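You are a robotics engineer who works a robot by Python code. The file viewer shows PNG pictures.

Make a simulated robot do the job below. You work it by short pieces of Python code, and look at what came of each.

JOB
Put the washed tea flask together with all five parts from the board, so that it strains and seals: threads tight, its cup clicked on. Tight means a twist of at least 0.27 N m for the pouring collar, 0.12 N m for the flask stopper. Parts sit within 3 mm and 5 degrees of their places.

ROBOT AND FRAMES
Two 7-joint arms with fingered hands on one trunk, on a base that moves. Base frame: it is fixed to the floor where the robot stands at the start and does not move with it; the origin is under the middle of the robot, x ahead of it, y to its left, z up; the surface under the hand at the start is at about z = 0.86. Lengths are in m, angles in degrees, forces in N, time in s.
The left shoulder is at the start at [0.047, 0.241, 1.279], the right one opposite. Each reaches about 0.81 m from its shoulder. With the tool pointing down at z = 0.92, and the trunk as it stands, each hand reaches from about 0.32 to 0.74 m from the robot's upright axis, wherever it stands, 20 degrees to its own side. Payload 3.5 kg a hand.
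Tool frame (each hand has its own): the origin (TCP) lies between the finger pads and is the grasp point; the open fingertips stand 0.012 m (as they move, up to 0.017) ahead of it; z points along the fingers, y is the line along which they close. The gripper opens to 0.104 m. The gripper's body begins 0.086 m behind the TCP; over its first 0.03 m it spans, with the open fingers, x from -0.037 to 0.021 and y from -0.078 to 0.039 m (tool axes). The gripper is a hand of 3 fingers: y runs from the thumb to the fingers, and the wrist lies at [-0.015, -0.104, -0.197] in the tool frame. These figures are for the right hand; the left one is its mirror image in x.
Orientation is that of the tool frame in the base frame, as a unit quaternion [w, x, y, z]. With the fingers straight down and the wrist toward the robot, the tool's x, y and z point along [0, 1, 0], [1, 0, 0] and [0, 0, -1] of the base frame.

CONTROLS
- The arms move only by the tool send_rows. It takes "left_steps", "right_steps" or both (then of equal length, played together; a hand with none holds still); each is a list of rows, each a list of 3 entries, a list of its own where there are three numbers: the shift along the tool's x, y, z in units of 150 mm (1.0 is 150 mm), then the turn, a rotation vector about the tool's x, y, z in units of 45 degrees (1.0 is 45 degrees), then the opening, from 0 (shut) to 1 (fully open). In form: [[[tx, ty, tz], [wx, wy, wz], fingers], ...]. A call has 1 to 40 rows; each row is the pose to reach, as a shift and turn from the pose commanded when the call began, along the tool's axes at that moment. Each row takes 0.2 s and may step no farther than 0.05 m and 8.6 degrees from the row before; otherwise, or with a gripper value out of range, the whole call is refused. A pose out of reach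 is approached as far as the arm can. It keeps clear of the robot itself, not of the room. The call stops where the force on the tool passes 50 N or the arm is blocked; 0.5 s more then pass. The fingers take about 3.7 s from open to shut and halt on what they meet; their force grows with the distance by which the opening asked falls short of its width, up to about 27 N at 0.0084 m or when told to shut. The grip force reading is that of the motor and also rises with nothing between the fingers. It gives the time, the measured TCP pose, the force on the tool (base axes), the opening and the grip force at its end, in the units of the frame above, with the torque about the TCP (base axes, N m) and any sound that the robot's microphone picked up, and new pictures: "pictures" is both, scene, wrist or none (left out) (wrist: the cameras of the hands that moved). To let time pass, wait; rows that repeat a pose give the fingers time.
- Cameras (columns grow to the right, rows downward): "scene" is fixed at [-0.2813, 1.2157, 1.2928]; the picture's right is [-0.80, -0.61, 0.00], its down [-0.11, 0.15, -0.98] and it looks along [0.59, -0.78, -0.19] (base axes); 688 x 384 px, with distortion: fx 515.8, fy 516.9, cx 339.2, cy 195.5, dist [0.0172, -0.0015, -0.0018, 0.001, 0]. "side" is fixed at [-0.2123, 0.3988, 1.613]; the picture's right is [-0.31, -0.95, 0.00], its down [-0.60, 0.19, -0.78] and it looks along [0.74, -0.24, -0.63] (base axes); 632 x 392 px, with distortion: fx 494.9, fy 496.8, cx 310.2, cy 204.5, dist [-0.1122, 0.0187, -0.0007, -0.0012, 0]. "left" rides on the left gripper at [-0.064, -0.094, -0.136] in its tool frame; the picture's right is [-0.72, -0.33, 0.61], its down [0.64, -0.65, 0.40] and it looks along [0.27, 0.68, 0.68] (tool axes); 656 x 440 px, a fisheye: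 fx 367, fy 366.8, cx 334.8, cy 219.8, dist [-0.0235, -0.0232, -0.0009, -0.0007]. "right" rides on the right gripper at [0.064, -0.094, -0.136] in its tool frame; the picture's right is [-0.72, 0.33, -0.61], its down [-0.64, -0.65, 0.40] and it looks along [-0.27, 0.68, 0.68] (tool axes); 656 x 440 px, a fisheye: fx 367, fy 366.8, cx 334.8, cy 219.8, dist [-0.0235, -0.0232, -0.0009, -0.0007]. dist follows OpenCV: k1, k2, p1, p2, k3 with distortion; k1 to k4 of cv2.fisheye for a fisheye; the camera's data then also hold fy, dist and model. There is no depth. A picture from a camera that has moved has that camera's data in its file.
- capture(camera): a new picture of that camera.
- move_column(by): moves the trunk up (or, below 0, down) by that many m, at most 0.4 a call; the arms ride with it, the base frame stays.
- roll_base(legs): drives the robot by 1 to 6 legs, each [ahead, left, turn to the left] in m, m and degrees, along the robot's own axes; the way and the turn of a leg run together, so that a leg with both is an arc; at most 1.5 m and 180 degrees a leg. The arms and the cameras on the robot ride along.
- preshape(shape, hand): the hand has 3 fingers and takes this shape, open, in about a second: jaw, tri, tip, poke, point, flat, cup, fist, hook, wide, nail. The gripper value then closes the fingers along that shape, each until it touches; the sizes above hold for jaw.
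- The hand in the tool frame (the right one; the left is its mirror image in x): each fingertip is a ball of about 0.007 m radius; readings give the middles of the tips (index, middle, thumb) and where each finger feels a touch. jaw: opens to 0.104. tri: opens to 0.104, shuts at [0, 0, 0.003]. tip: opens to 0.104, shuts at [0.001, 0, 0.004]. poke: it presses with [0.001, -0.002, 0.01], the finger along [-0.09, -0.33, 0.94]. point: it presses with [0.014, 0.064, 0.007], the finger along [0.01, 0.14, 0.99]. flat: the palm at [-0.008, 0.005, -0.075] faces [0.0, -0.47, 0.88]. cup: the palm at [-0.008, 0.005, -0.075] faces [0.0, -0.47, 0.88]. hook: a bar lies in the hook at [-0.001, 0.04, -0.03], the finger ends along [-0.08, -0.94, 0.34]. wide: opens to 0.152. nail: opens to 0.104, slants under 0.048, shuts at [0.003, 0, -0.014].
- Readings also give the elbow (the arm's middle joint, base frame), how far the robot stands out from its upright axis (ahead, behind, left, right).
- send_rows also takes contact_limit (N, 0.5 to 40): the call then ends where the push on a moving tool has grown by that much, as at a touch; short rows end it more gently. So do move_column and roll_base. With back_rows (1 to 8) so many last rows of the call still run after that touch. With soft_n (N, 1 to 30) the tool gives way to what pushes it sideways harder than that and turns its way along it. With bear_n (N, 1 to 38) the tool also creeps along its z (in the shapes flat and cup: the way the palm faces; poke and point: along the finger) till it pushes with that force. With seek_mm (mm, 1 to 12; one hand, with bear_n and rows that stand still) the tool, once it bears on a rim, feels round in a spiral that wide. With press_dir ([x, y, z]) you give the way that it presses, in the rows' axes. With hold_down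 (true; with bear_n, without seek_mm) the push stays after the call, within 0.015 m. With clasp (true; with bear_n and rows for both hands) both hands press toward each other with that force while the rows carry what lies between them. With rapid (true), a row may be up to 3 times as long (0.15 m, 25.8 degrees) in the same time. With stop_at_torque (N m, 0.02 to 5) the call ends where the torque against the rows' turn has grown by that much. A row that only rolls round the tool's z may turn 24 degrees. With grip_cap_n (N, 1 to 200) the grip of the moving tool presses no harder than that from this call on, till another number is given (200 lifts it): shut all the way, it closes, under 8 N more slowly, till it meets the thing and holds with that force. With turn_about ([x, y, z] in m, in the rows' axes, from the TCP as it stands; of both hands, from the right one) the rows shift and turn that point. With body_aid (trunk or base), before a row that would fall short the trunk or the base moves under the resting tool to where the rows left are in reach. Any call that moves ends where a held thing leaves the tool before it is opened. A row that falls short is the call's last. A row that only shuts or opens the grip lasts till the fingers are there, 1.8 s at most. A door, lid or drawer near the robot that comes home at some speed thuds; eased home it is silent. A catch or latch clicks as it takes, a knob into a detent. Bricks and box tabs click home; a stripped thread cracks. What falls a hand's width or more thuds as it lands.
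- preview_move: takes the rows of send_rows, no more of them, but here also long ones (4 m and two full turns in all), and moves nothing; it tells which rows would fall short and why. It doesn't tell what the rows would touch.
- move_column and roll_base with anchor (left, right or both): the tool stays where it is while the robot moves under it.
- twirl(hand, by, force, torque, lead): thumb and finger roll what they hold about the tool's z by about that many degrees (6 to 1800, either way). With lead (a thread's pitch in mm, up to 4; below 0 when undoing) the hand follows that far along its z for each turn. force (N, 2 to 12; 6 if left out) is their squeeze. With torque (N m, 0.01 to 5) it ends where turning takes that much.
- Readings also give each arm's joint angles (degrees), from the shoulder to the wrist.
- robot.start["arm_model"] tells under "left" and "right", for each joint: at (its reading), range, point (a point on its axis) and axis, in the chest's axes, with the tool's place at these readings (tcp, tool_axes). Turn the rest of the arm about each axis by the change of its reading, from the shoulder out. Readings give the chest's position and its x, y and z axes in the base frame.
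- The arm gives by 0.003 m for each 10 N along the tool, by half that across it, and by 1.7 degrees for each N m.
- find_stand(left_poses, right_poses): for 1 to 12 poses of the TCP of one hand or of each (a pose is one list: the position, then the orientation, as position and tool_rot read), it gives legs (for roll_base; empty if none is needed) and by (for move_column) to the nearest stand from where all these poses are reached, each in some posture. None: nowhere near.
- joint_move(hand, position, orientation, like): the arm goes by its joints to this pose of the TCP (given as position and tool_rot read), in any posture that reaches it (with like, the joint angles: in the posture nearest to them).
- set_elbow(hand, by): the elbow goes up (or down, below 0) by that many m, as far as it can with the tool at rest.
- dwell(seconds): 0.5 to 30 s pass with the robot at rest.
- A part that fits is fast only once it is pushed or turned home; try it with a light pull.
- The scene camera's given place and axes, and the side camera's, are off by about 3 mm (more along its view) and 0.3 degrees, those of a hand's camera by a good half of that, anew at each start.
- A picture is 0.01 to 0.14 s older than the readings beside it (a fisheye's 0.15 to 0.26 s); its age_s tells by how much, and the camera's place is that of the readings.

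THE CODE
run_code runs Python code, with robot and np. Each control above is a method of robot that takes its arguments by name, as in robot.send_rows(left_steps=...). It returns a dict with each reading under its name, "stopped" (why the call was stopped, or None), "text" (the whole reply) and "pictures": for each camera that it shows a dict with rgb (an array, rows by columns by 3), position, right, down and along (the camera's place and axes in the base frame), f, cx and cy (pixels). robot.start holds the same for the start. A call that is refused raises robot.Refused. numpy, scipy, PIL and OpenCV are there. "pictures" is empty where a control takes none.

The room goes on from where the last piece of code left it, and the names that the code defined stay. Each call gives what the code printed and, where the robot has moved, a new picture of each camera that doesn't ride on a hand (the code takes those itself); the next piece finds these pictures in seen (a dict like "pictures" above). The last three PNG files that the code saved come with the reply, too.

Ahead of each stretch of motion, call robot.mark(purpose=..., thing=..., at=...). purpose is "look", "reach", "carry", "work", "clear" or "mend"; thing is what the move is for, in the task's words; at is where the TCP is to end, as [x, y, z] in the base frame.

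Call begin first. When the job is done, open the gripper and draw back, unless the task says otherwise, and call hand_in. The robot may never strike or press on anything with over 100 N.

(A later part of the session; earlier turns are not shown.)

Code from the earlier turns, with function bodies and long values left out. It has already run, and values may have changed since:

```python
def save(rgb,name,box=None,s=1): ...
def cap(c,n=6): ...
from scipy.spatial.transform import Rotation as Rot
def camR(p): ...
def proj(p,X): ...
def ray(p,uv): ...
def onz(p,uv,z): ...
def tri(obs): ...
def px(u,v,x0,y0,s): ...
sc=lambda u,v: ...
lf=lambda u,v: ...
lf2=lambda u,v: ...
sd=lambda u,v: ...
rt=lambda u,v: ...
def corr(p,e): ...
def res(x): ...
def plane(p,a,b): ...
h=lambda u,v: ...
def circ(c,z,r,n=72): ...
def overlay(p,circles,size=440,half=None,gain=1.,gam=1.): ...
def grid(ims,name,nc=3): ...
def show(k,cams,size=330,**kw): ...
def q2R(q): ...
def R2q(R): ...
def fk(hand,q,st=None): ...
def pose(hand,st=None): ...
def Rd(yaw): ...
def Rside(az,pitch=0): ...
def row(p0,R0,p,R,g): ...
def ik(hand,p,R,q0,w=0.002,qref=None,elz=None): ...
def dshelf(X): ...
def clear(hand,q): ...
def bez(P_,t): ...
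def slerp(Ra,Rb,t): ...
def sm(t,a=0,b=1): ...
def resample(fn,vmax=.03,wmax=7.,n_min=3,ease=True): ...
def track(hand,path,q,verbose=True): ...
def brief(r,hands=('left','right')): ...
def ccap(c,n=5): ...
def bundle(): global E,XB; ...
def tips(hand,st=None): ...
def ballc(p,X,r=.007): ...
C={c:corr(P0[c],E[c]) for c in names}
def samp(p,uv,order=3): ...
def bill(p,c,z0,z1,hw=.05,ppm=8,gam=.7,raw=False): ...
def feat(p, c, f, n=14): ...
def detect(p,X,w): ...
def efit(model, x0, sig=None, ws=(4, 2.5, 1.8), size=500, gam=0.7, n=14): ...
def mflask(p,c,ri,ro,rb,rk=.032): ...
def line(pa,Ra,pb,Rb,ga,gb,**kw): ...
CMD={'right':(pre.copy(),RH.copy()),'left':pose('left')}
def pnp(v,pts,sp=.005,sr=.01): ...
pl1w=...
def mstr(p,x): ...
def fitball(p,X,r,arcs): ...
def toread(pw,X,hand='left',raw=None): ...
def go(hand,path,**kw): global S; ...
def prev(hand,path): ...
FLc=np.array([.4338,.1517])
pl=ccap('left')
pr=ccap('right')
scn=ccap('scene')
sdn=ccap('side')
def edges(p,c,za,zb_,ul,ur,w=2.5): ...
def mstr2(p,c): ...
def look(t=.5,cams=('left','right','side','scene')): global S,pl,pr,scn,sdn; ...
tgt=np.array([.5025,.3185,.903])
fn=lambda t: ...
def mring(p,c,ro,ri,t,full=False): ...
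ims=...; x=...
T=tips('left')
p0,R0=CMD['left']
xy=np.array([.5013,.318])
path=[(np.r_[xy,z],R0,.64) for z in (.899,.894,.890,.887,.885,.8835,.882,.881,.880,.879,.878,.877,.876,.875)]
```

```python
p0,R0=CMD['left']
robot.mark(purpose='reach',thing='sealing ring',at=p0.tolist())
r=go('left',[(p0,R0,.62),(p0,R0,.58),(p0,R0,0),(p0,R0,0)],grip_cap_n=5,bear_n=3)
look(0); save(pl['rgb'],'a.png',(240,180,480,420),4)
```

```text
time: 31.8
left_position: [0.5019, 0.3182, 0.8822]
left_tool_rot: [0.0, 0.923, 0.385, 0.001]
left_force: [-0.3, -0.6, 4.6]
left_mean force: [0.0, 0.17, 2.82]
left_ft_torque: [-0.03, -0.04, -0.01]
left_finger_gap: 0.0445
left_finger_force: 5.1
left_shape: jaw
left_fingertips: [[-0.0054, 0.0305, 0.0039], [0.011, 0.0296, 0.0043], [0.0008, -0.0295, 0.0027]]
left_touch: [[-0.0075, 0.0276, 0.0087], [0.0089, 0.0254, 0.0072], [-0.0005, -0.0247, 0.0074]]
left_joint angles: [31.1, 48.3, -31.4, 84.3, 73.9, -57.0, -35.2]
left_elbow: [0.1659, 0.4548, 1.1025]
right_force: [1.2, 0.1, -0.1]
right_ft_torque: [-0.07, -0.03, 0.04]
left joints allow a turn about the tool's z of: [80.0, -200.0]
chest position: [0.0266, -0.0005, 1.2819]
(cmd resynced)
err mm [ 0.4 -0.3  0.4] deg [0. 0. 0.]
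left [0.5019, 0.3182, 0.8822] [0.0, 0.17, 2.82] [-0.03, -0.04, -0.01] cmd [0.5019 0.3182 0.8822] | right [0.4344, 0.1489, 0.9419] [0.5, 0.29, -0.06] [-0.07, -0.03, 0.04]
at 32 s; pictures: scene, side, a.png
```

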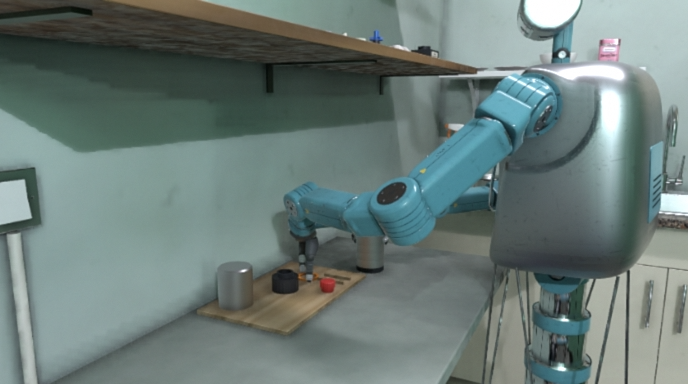

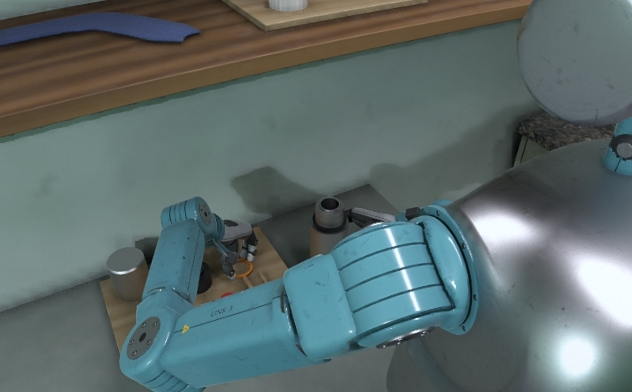

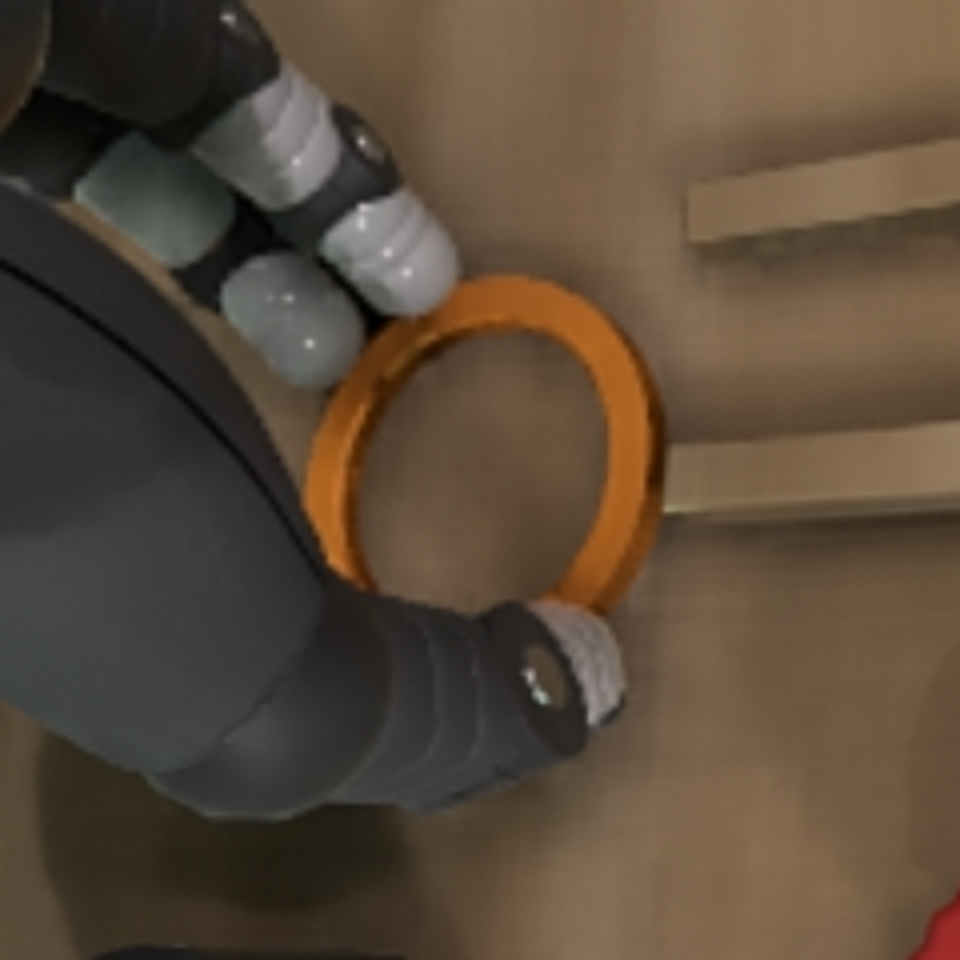

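```python
p0,R0=CMD['left']; ringimg=pl
robot.mark(purpose='carry',thing='sealing ring',at=(p0+[0,0,.02]).tolist())
r=go('left',[(p0+[0,0,z],R0,0) for z in (.003,.008,.014,.02)])
look(0); save(pl['rgb'],'a.png',(240,180,480,420),4)
```

```text
time: 32.8
left_position: [0.5005, 0.3182, 0.8979]
left_tool_rot: [-0.001, 0.923, 0.385, 0.0]
left_force: [0.1, 0.2, 0.4]
left_ft_torque: [0.05, 0.04, 0.02]
left_finger_gap: 0.0331
left_finger_force: 0.1
left_shape: jaw
left_fingertips: [[-0.006, 0.023, 0.0038], [0.0108, 0.0247, 0.0031], [-0.0005, -0.0206, 0.0023]]
left_joint angles: [31.7, 49.5, -31.0, 86.6, 73.9, -58.6, -33.2]
left_elbow: [0.1637, 0.4596, 1.1079]
right_force: [1.0, 0.0, 0.6]
right_ft_torque: [-0.06, -0.02, 0.0]
left joints allow a turn about the tool's z of: [80.0, -210.0]
chest position: [0.0269, -0.0004, 1.2819]
stopped in row 4 (left hand): the held thing left the tool; the commanded pose is now the measured one
(cmd resynced)
err mm [-1.4  0.  -4.3] deg [0.06 0.15 0.  ]
left [0.5005, 0.3182, 0.8979] None [0.05, 0.04, 0.02] cmd [0.5005 0.3182 0.8979] | right [0.4346, 0.1491, 0.9418] None [-0.06, -0.02, 0.0]
at 34 s; pictures: scene, side, a.png
```

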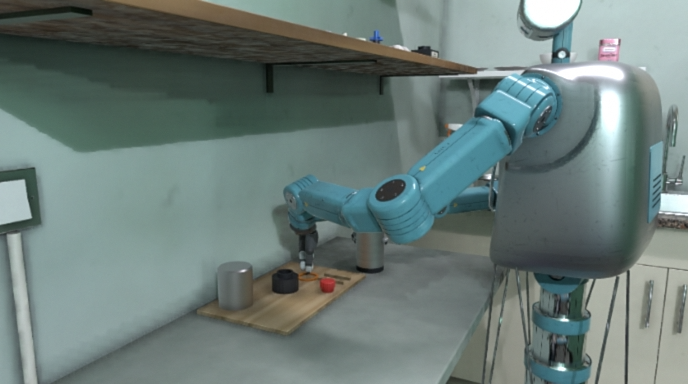

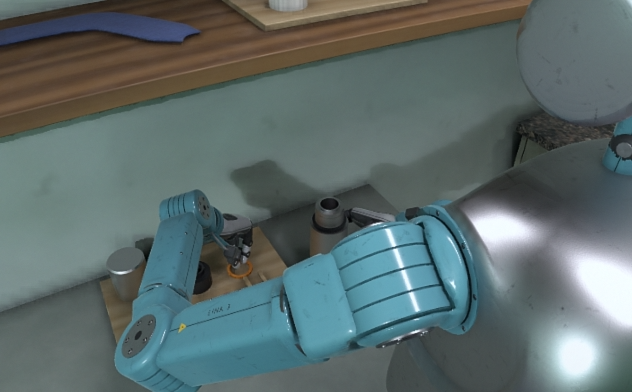

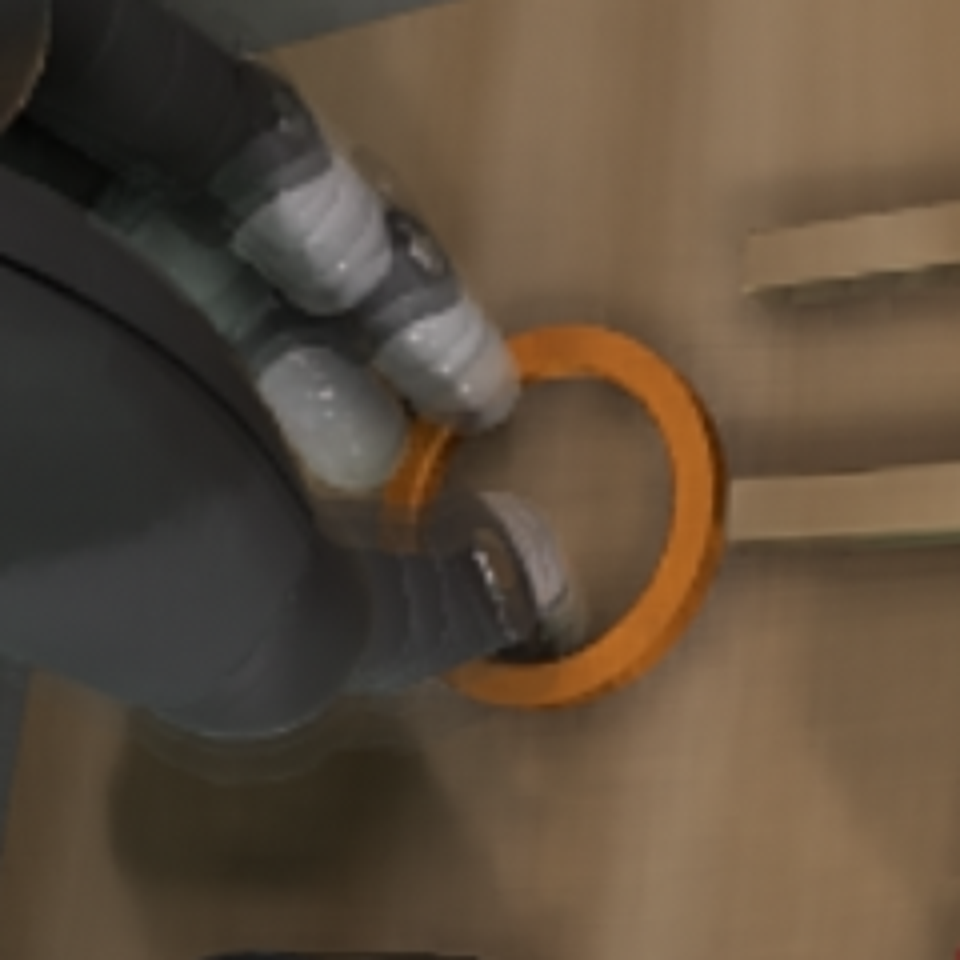

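```python
p0,R0=CMD['left']
robot.mark(purpose='mend',thing='sealing ring',at=p0.tolist())
S=robot.preshape(shape='nail',hand='left'); brief(S,('left',))
r=go('left',[(p0,R0,.54)])
look(.5); save(pl['rgb'],'a.png',(240,180,480,420),4)
grid([bill(p,[.501,.318],.85,.96,hw=.06,ppm=5) for p in (scn,sdn)],'b.png',2)
```

```text
time: 34.6
left_position: [0.5006, 0.3181, 0.8979]
left_tool_rot: [-0.001, 0.923, 0.385, 0.0]
left_force: [0.5, 0.0, -0.4]
left_ft_torque: [0.0, -0.01, 0.02]
left_finger_gap: 0.0936
left_finger_force: 0.1
left_shape: nail
left_fingertips: [[-0.0018, 0.0519, 0.0041], [0.0088, -0.0067, -0.0447], [-0.0007, -0.0561, 0.002]]
left_joint angles: [31.7, 49.4, -31.0, 86.5, 74.0, -58.6, -33.3]
left_elbow: [0.1637, 0.4596, 1.1079]
right_force: [0.4, 1.1, 0.1]
right_ft_torque: [-0.02, -0.01, -0.02]
chest position: [0.0269, -0.0003, 1.2819]
time: 36.5
left_position: [0.5006, 0.3182, 0.8978]
left_tool_rot: [-0.001, 0.923, 0.385, 0.0]
left_force: [-0.1, 0.5, 0.2]
left_mean force: [-0.12, 0.08, 0.03]
left_ft_torque: [0.03, -0.02, -0.02]
left_finger_gap: 0.0565
left_finger_force: 0.0
left_shape: nail
left_fingertips: [[0.0001, 0.0352, -0.0074], [0.0092, -0.0037, -0.0478], [-0.0003, -0.0354, -0.0097]]
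left_joint angles: [31.8, 49.4, -31.0, 86.5, 74.0, -58.6, -33.3]
left_elbow: [0.1637, 0.4596, 1.1079]
right_force: [0.7, 0.9, 0.1]
right_ft_torque: [-0.08, -0.03, -0.02]
left joints allow a turn about the tool's z of: [80.0, -210.0]
chest position: [0.0269, -0.0003, 1.2819]
err mm [ 0.1  0.  -0.1] deg [0. 0. 0.]
left [0.5006, 0.3182, 0.8978] [-0.17, -0.26, 0.46] [0.0, -0.01, -0.01] cmd [0.5005 0.3182 0.8979] | right [0.4346, 0.1491, 0.9417] [0.51, 0.5, -0.07] [-0.03, -0.01, 0.01]
at 37 s; pictures: scene, side, a.png, b.png
```

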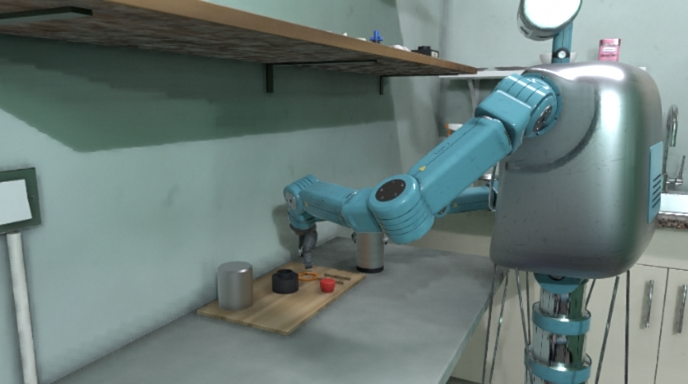

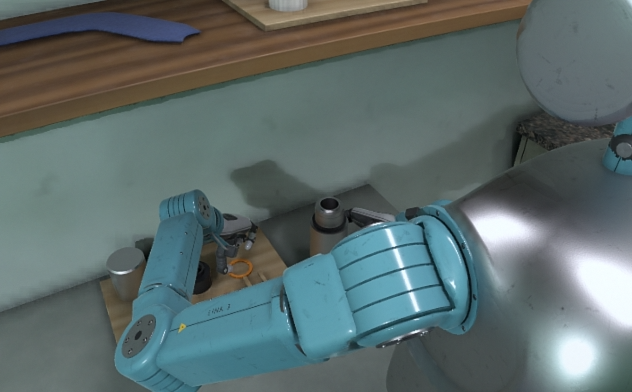

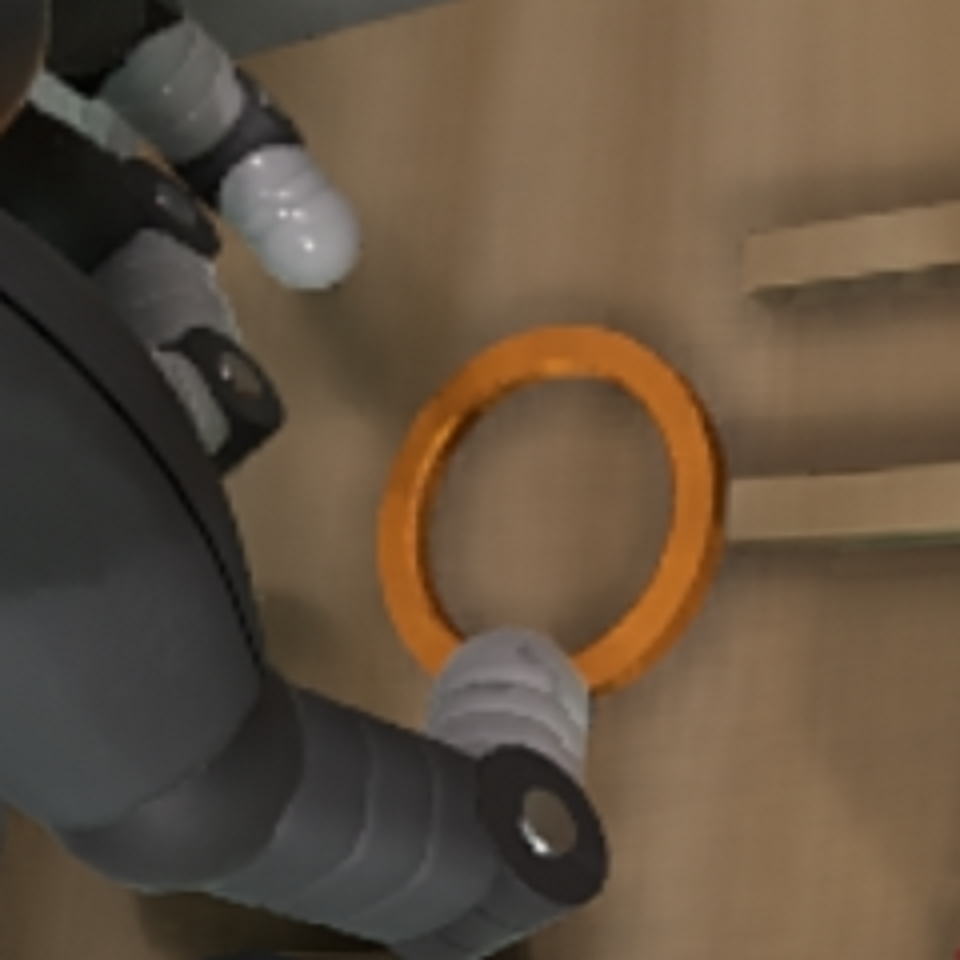

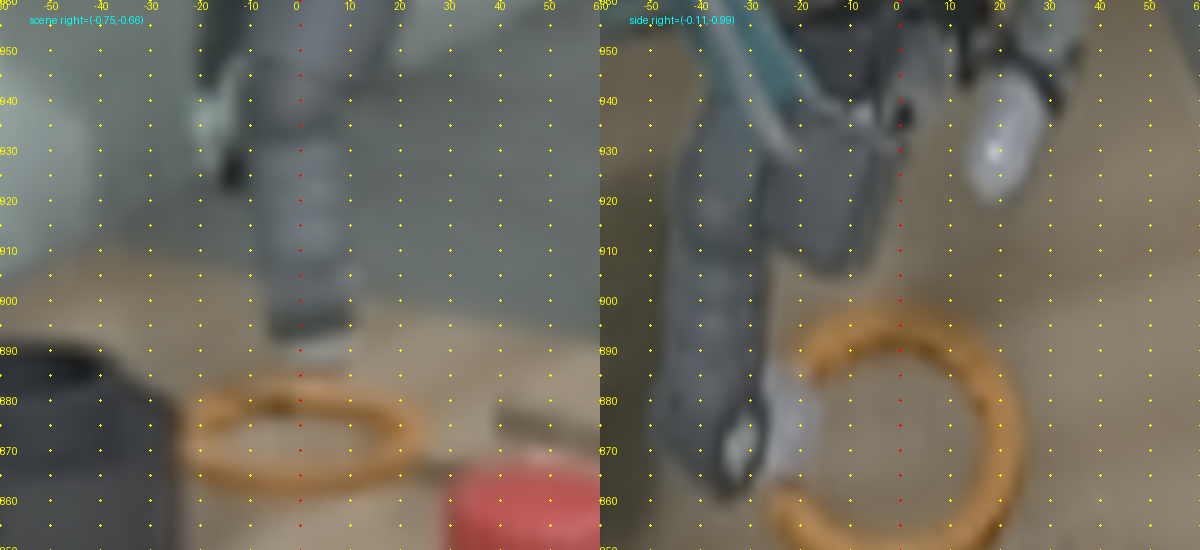

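```python
def mring2(p,c,ro,ri,t=.004):
    return [(p,c,('c',0,ro,95,265)),(p,c,('c',0,ro,-10,80)),(p,c,('c',0,ri,-10,85))]
x,ims=efit(lambda x:mring2(pl,[x[0],x[1],.874],*x[2:4]),[.5015,.318,.0255,.0205],size=600)
x2,ims2=efit(lambda x:mring2(ringimg,[x[0],x[1],.874],*x[2:4]),[.5015,.318,.0255,.0205],size=600)
T=tips('left'); grid(ims+[overlay(pl,[ballc(pl,X,.007) for X in T[[0,2]]],600)],'a.png',2)
```

```text
fit [0.5012 0.3204 0.0262 0.0211] rms 0.22 sd mm [0.058  0.0647 0.0475 0.0746]
fit [0.5014 0.3201 0.0262 0.0209] rms 0.39 sd mm [0.0708 0.0859 0.0702 0.0895]
at 37 s; pictures: a.png
```

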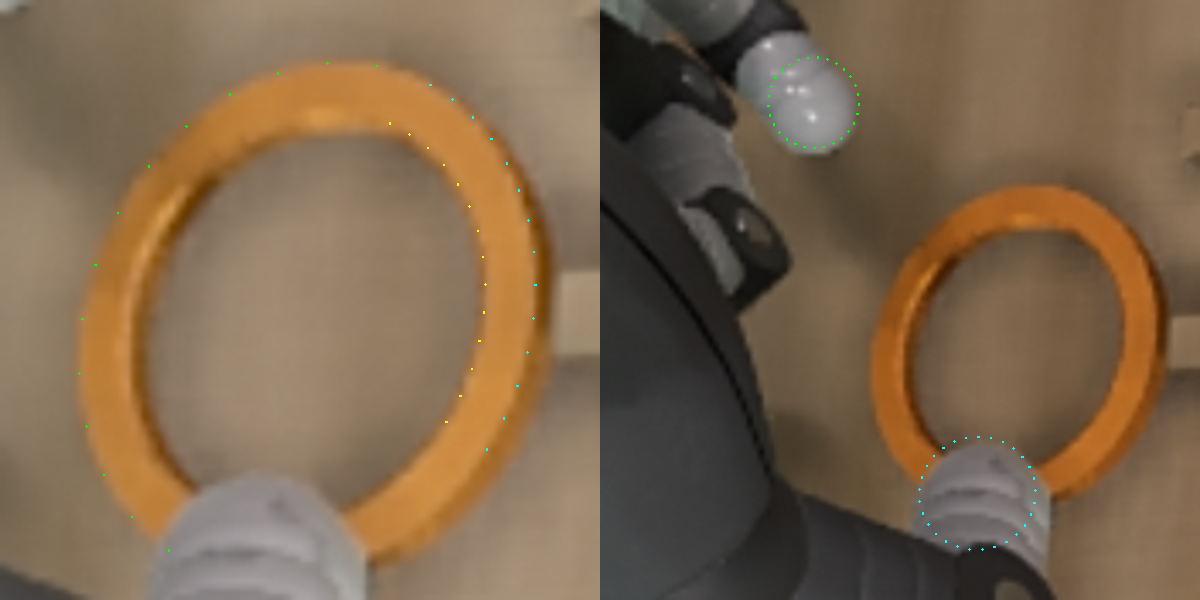

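```python
p0,R0=CMD['left']; xy=np.array([.5018,.3192]); RN=Rd(45)@Rot.from_euler('x',-1.2,degrees=True).as_matrix()
path=[(np.r_[xy,z],RN,.54) for z in (.894,.889,.884,.879,.876,.874,.8725,.871,.870,.869,.868,.867,.866,.865,.864)]
robot.mark(purpose='mend',thing='sealing ring',at=[xy[0],xy[1],.870])
r=go('left',path,contact_limit=3)
look(0); save(pl['rgb'],'a.png',(240,180,480,420),4)
```

```text
time: 39.8
left_position: [0.503, 0.3177, 0.8714]
left_tool_rot: [0.008, 0.923, 0.386, 0.001]
left_force: [0.0, -0.6, 1.9]
left_ft_torque: [0.08, 0.08, 0.02]
left_finger_gap: 0.0561
left_finger_force: 0.1
left_shape: nail
left_fingertips: [[0.0001, 0.0352, -0.0074], [0.0091, -0.004, -0.0474], [-0.0003, -0.0354, -0.0097]]
left_touch: [-, -, [0.0025, -0.0338, 0.0016]]
left_joint angles: [30.2, 47.3, -31.1, 82.3, 74.8, -55.4, -37.7]
left_elbow: [0.1636, 0.4499, 1.0949]
right_force: [0.3, -0.1, -0.1]
right_ft_torque: [-0.07, -0.04, 0.03]
left joints allow a turn about the tool's z of: [70.0, -200.0]
chest position: [0.0268, -0.0005, 1.2819]
stopped in row 11 (left hand): the force on the tool changed by as much as was asked; the commanded pose now lies on the row's line, as far along as the tool got
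(cmd resynced)
err mm [ 1.2 -1.5  7.4] deg [0.04 0.39 0.39]
left [0.503, 0.3177, 0.8714] None [0.08, 0.08, 0.02] cmd [0.503  0.3177 0.8714] | right [0.4345, 0.149, 0.9418] None [-0.07, -0.04, 0.03]
at 40 s; pictures: scene, side, a.png
```

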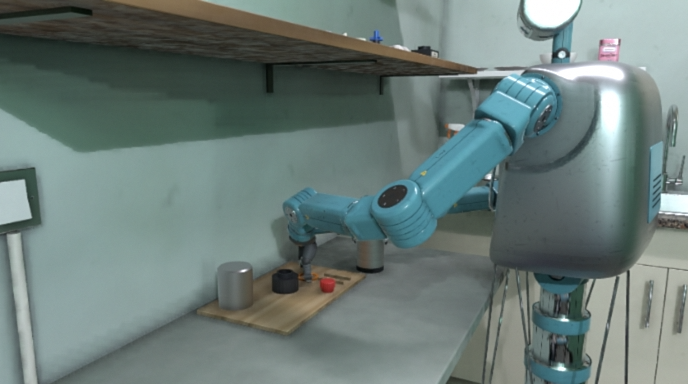

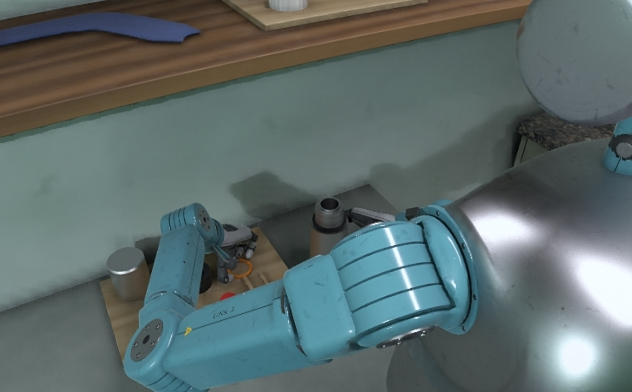

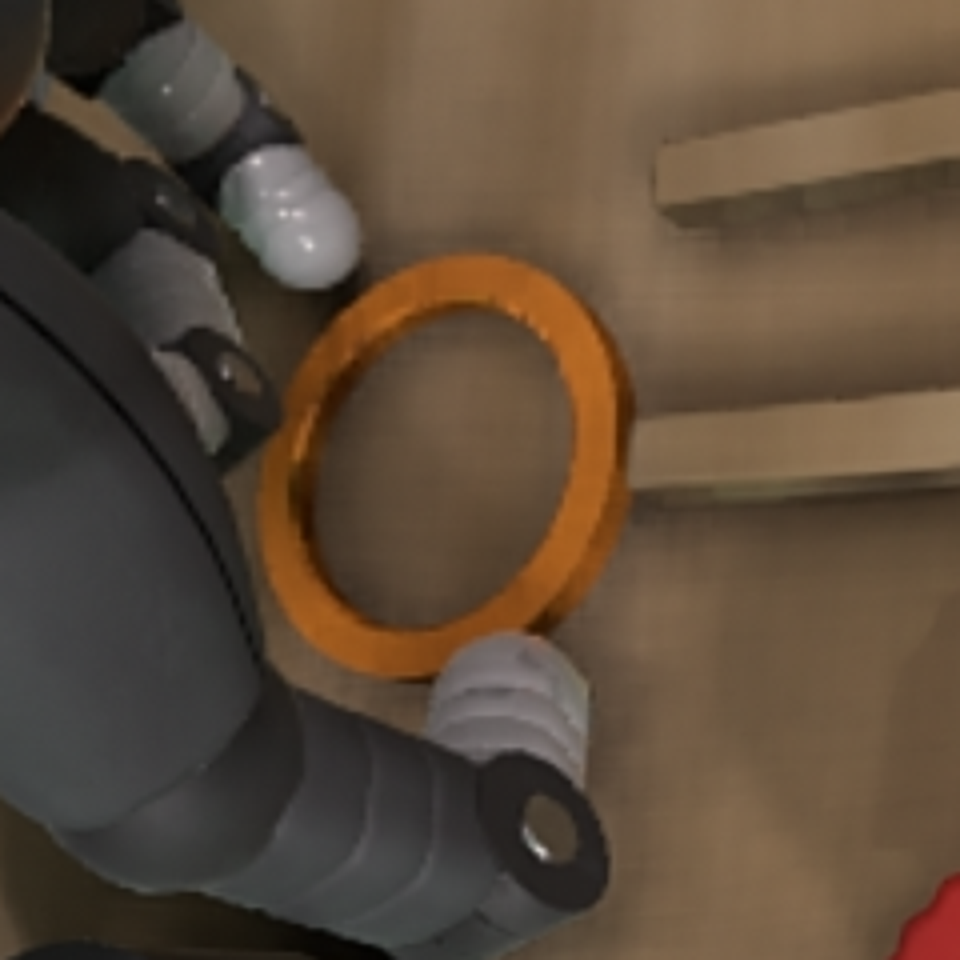

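```python
CMD['left']=(np.r_[xy,.8710],RN)
R1=Rd(45)@Rot.from_euler('x',.3,degrees=True).as_matrix(); a=np.r_[xy,.8710]
r=go('left',[(a,slerp(RN,R1,.5),.54),(a,R1,.54),(a,R1,.54),(a,R1,.54)],bear_n=3.5)
look(0); save(pl['rgb'],'a.png',(240,180,480,420),4)
```

```text
time: 40.7
left_position: [0.5047, 0.3204, 0.8709]
left_tool_rot: [0.0, 0.924, 0.383, 0.0]
left_force: [-0.3, 0.4, 3.1]
left_mean force: [0.08, -0.76, 3.71]
left_ft_torque: [-0.01, 0.04, 0.01]
left_finger_gap: 0.0562
left_finger_force: 0.0
left_shape: nail
left_fingertips: [[-0.0004, 0.0357, -0.0078], [0.0091, -0.004, -0.0474], [-0.0003, -0.0354, -0.0097]]
left_touch: [[-0.0035, 0.0335, 0.0011], -, [0.0035, -0.0332, 0.0016]]
left_joint angles: [31.0, 47.1, -31.6, 81.9, 74.0, -56.2, -37.4]
left_elbow: [0.1654, 0.4526, 1.0994]
right_force: [0.7, 0.3, -0.4]
right_ft_torque: [-0.08, -0.01, 0.01]
left joints allow a turn about the tool's z of: [70.0, -190.0]
chest position: [0.0267, -0.0005, 1.2819]
(cmd resynced)
err mm [ 2.9  1.2 -0.1] deg [-0.21 -0.21  0.03]
left [0.5047, 0.3204, 0.8709] [0.08, -0.76, 3.71] [-0.01, 0.04, 0.01] cmd [0.5047 0.3204 0.8709] | right [0.4345, 0.149, 0.9418] [0.58, 0.47, -0.08] [-0.08, -0.01, 0.01]
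at 41 s; pictures: scene, side, a.png
```

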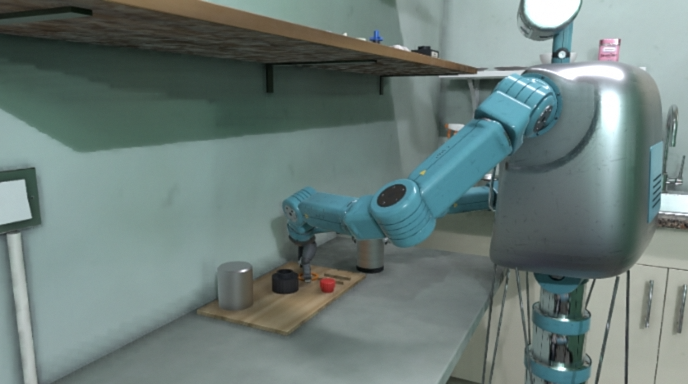

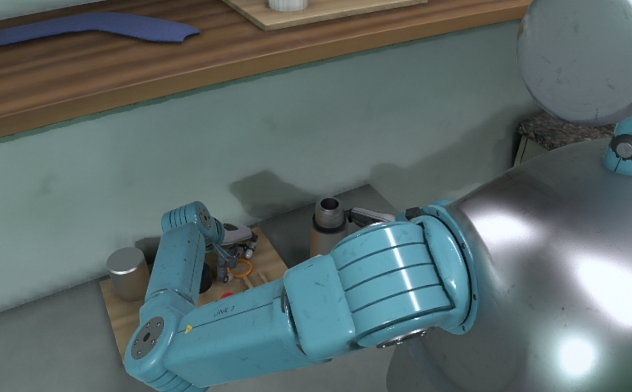

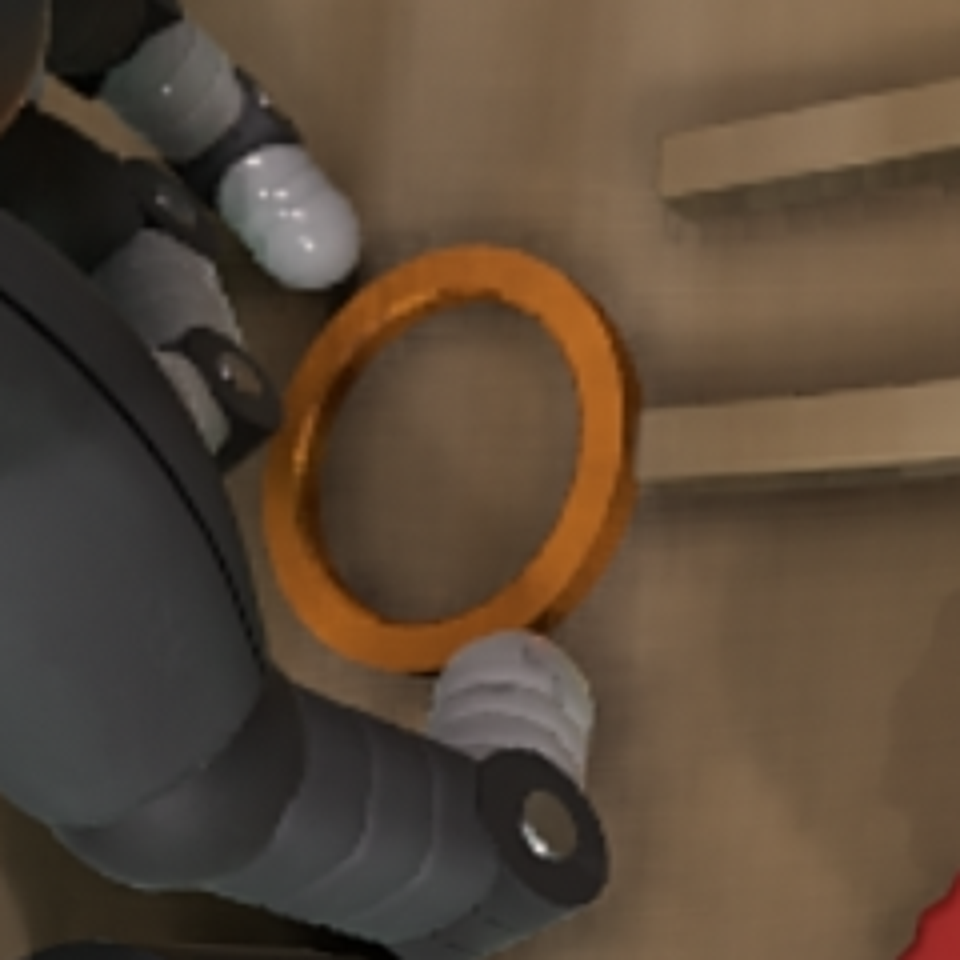

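```python
x,ims=efit(lambda x:mring2(pl,[x[0],x[1],.874],*x[2:4]),[.5015,.32,.026,.021],size=600)
p,R=pose('left'); print(R.T@(np.r_[x[:2],.874]-p))
grid([bill(p,[.501,.318],.85,.92,hw=.06,ppm=6) for p in (scn,sdn)],'b.png',2)
```

```text
fit [0.5017 0.3207 0.0262 0.0211] rms 0.32 sd mm [0.0531 0.057  0.0423 0.0729]
[-0.0019 -0.0024 -0.0031]
at 41 s; pictures: b.png
```

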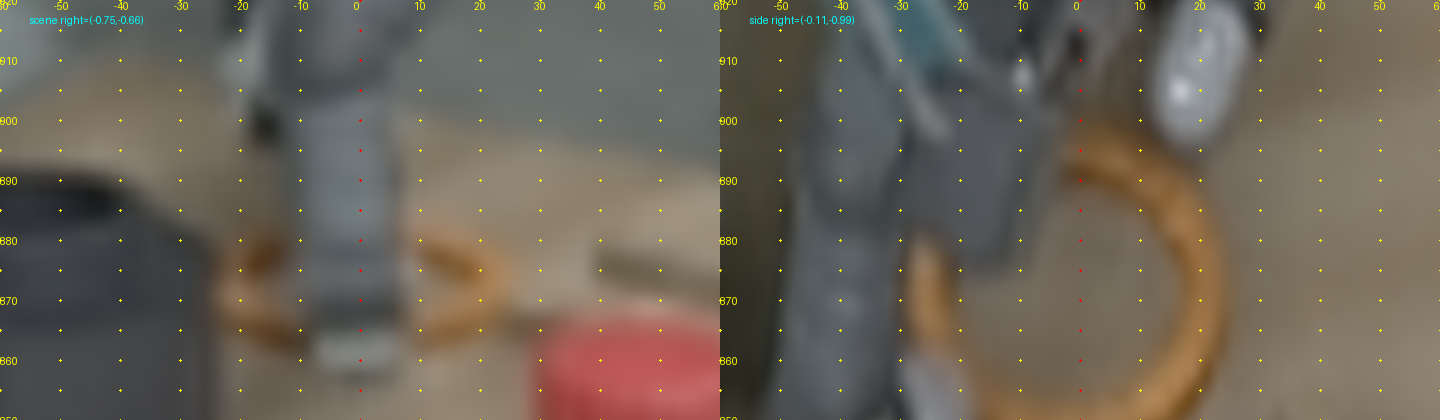

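```python
p0,R0=CMD['left']; a=p0+R0@[-.0021,-.001,0]
r=go('left',[((p0+a)/2,R0,.505),(a,R0,.47),(a,R0,.47),(a,R0,.47),(a,R0,.47),(a,R0,.47),(a,R0,0),(a,R0,0)],bear_n=3,grip_cap_n=5)
look(0); save(pl['rgb'],'a.png',(240,180,480,420),4)
x,ims=efit(lambda x:mring2(pl,[x[0],x[1],.874],*x[2:4]),[.5015,.32,.026,.021],size=600)
p,R=pose('left'); print(R.T@(np.r_[x[:2],.874]-p))
```

```text
time: 43.1
left_position: [0.5014, 0.3178, 0.8669]
left_tool_rot: [0.001, 0.924, 0.382, 0.001]
left_force: [0.0, 0.7, 3.6]
left_mean force: [-0.04, 0.18, 1.89]
left_ft_torque: [-0.05, 0.01, 0.03]
left_finger_gap: 0.0531
left_finger_force: 5.2
left_shape: nail
left_fingertips: [[0.0, 0.0301, -0.0093], [0.0089, -0.0024, -0.057], [-0.0002, -0.0314, -0.0107]]
left_touch: [[-0.0023, 0.0266, -0.0038], -, [0.0006, -0.0257, -0.0075]]
left_joint angles: [30.4, 47.1, -31.6, 82.2, 74.0, -55.7, -37.4]
left_elbow: [0.1653, 0.4529, 1.0988]
right_force: [1.6, -0.6, -0.2]
right_ft_torque: [-0.08, -0.04, 0.02]
left joints allow a turn about the tool's z of: [70.0, -190.0]
chest position: [0.0266, -0.0005, 1.2819]
(cmd resynced)
err mm [-1.1084 -1.8211 -4.    ] deg [-0.06 -0.15 -0.11]
left [0.5014, 0.3178, 0.8669] [-0.04, 0.18, 1.89] [-0.05, 0.01, 0.03] cmd [0.5014 0.3178 0.8669] | right [0.4345, 0.149, 0.9417] [0.41, 0.32, -0.11] [-0.08, -0.04, 0.02]
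fit [0.5002 0.3187 0.0261 0.021 ] rms 0.43 sd mm [0.0676 0.0718 0.062  0.0833]
[-0.0002 -0.0014 -0.0071]
at 43 s; pictures: scene, side, a.png
```

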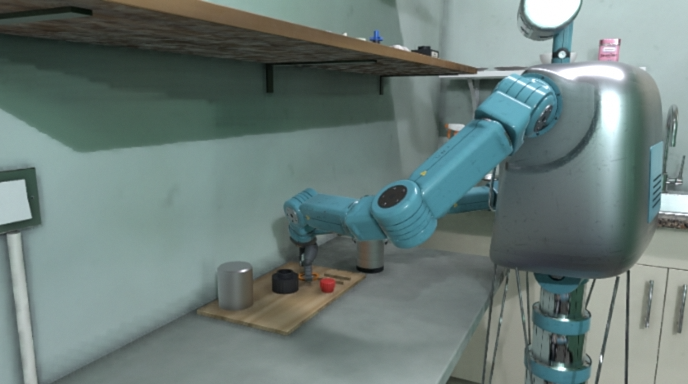

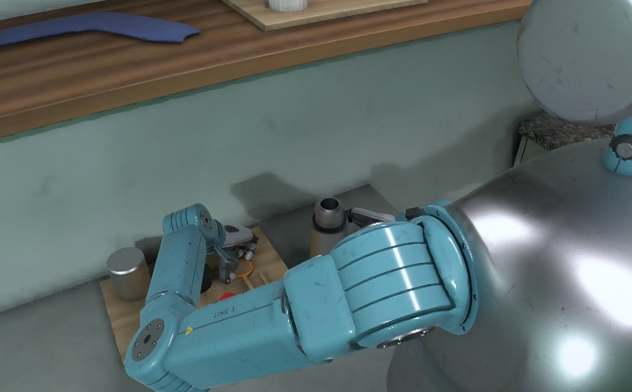

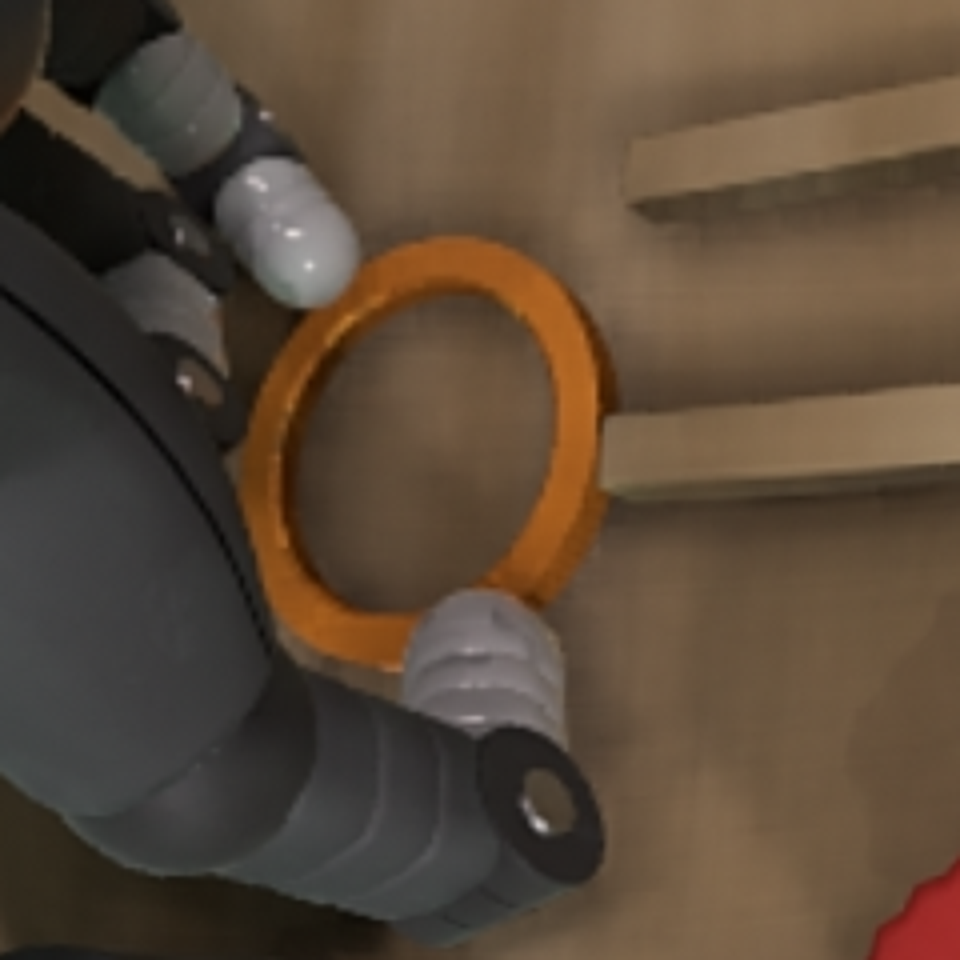

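```python
p0,R0=CMD['left']; ringimg=pl
robot.mark(purpose='carry',thing='sealing ring',at=(p0+[0,0,.02]).tolist())
r=go('left',[(p0+[0,0,z],R0,0) for z in (.003,.008,.014,.02)])
look(.5); save(pl['rgb'],'a.png',(240,180,480,420),4)
grid([bill(p,[.501,.318],.86,.93,hw=.06,ppm=6) for p in (scn,sdn)],'b.png',2)
```

```text
time: 44.2
left_position: [0.5007, 0.3192, 0.8835]
left_tool_rot: [0.0, 0.924, 0.383, 0.0]
left_force: [1.0, -0.2, 0.4]
left_ft_torque: [-0.03, -0.02, -0.04]
left_finger_gap: 0.0432
left_finger_force: 0.1
left_shape: nail
left_fingertips: [[-0.0015, 0.0294, -0.0145], [0.0089, -0.004, -0.0485], [-0.0009, -0.0299, -0.0146]]
left_joint angles: [31.0, 48.4, -31.1, 84.6, 74.0, -57.4, -35.4]
left_elbow: [0.1657, 0.4566, 1.1062]
right_force: [0.5, 1.2, -0.2]
right_ft_torque: [-0.03, -0.03, 0.04]
left joints allow a turn about the tool's z of: [80.0, -200.0]
chest position: [0.0269, -0.0004, 1.2819]
stopped in row 4 (left hand): the held thing left the tool; the commanded pose is now the measured one
(cmd resynced)
err mm [-0.7  1.4 -3.4] deg [0.06 0.15 0.11]
left [0.5008, 0.3192, 0.8836] [0.05, -0.27, 0.11] [0.03, 0.0, 0.0] cmd [0.5007 0.3192 0.8835] | right [0.4346, 0.1491, 0.9417] [0.14, 0.15, -0.36] [-0.04, -0.06, 0.01]
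at 46 s; pictures: scene, side, a.png, b.png
```

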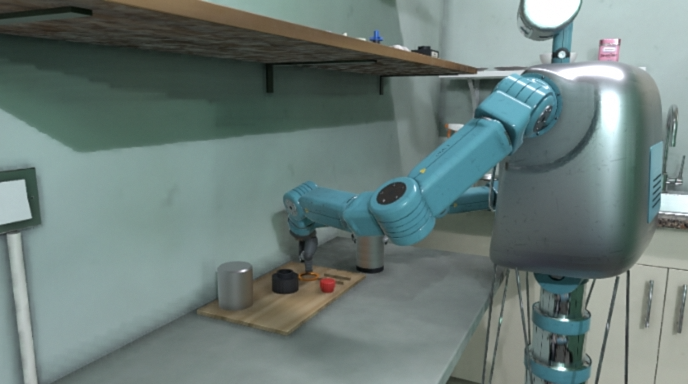

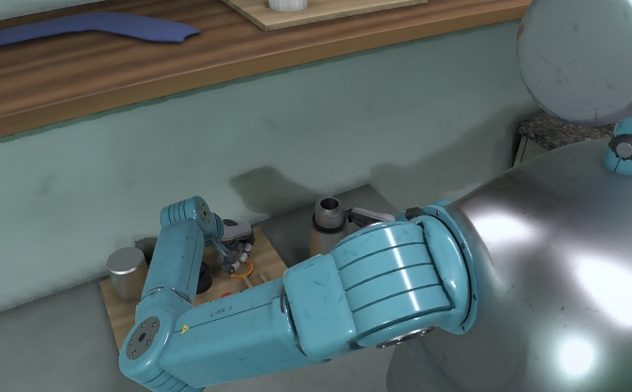

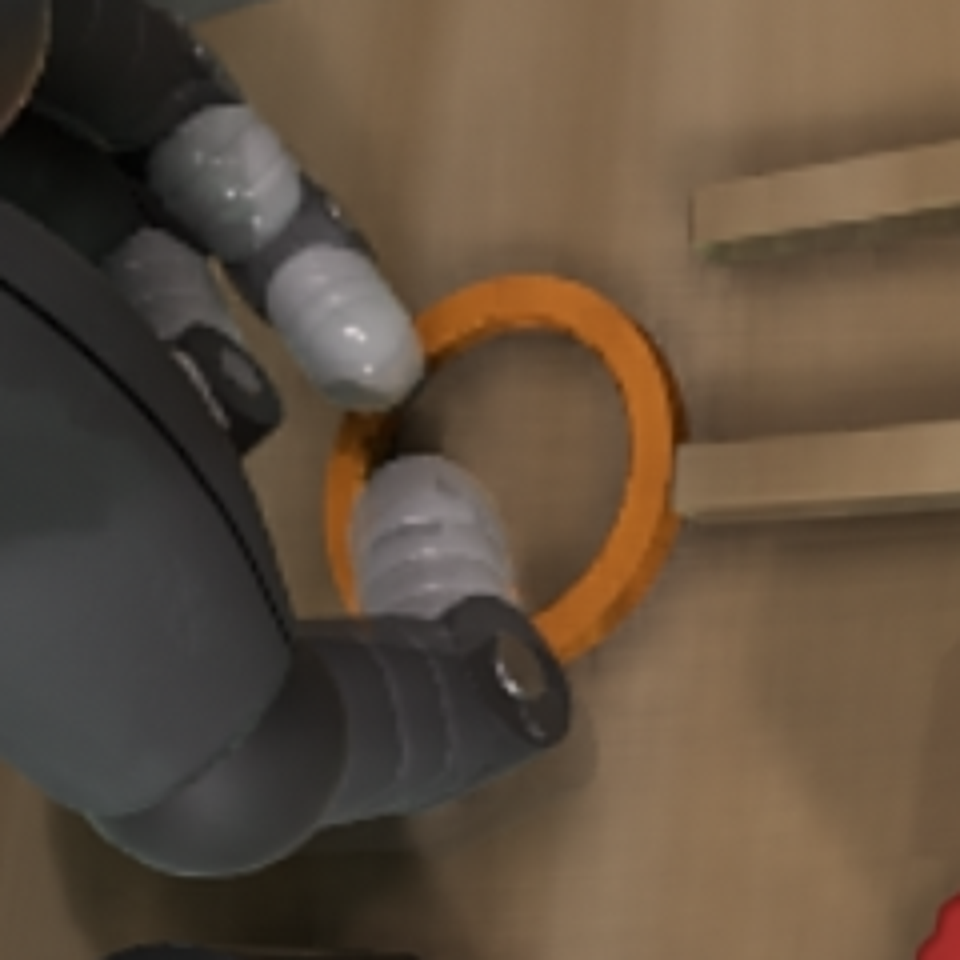

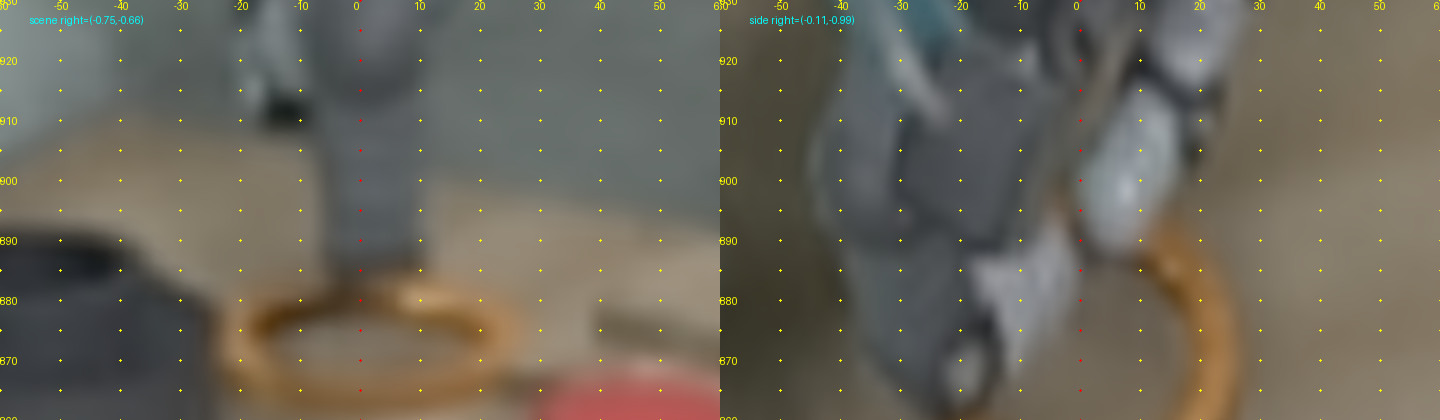

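```python
pl=ccap('left')
def mring3(p,c,ro,ri): return [(p,c,('c',0,ro,80,130)),(p,c,('c',0,ro,-10,70)),(p,c,('c',0,ri,-30,85)),(p,c,('c',0,ro,190,230))]
x,ims=efit(lambda x:mring3(pl,[x[0],x[1],.874],*x[2:4]),[.499,.3187,.0262,.021],size=600); grid(ims,'b.png',1)
RC=x[:2]+[.0005,-.0007]
R1=Rd(45); pin=np.r_[RC,0]-R1[:,1]*.0236; tgt=pin-R1@[-.002,0,0]; tgt[2]=.878
p0,R0=CMD['left']
robot.mark(purpose='mend',thing='sealing ring',at=tgt.tolist())
r=go('left',line(p0,R0,tgt,R1,.17,.17,vmax=.008))
look(.5); save(pl['rgb'],'a.png',(240,150,480,390),4)
grid([bill(p,pin,.86,.93,hw=.06,ppm=6) for p in (scn,sdn)],'c.png',2)
print(pin,tips('left'))
```

```text
fit [0.5011 0.3183 0.026  0.0208] rms 0.38 sd mm [0.0496 0.0529 0.0418 0.0696]
time: 47.3
left_position: [0.4872, 0.336, 0.8783]
left_tool_rot: [0.001, 0.924, 0.383, 0.0]
left_force: [0.1, -0.3, 0.4]
left_ft_torque: [0.0, -0.04, 0.01]
left_finger_gap: 0.0173
left_finger_force: 0.0
left_shape: nail
left_fingertips: [[-0.0028, 0.016, -0.0142], [0.0089, -0.0036, -0.0471], [-0.0017, -0.0171, -0.0153]]
left_joint angles: [27.7, 51.1, -29.5, 85.5, 76.7, -56.1, -37.8]
left_elbow: [0.1501, 0.4662, 1.1073]
right_force: [0.7, 1.1, 0.7]
right_ft_torque: [-0.05, -0.04, 0.01]
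left joints allow a turn about the tool's z of: [80.0, -220.0]
chest position: [0.0268, -0.0003, 1.2819]
err mm [0.9232 0.2758 0.3   ] deg [-0.11 -0.04  0.03]
left [0.4871, 0.3361, 0.8781] [-0.37, 0.04, 0.12] [0.03, 0.02, -0.01] cmd [0.4863 0.3357 0.878 ] | right [0.4346, 0.1492, 0.9417] [0.03, 0.8, -0.37] [-0.03, -0.08, -0.01]
[0.4849 0.3343 0.    ] [[0.4965 0.3228 0.8923]
 [0.4909 0.345  0.9252]
 [0.4738 0.347  0.8934]]
at 48 s; pictures: scene, side, b.png, a.png, c.png
```

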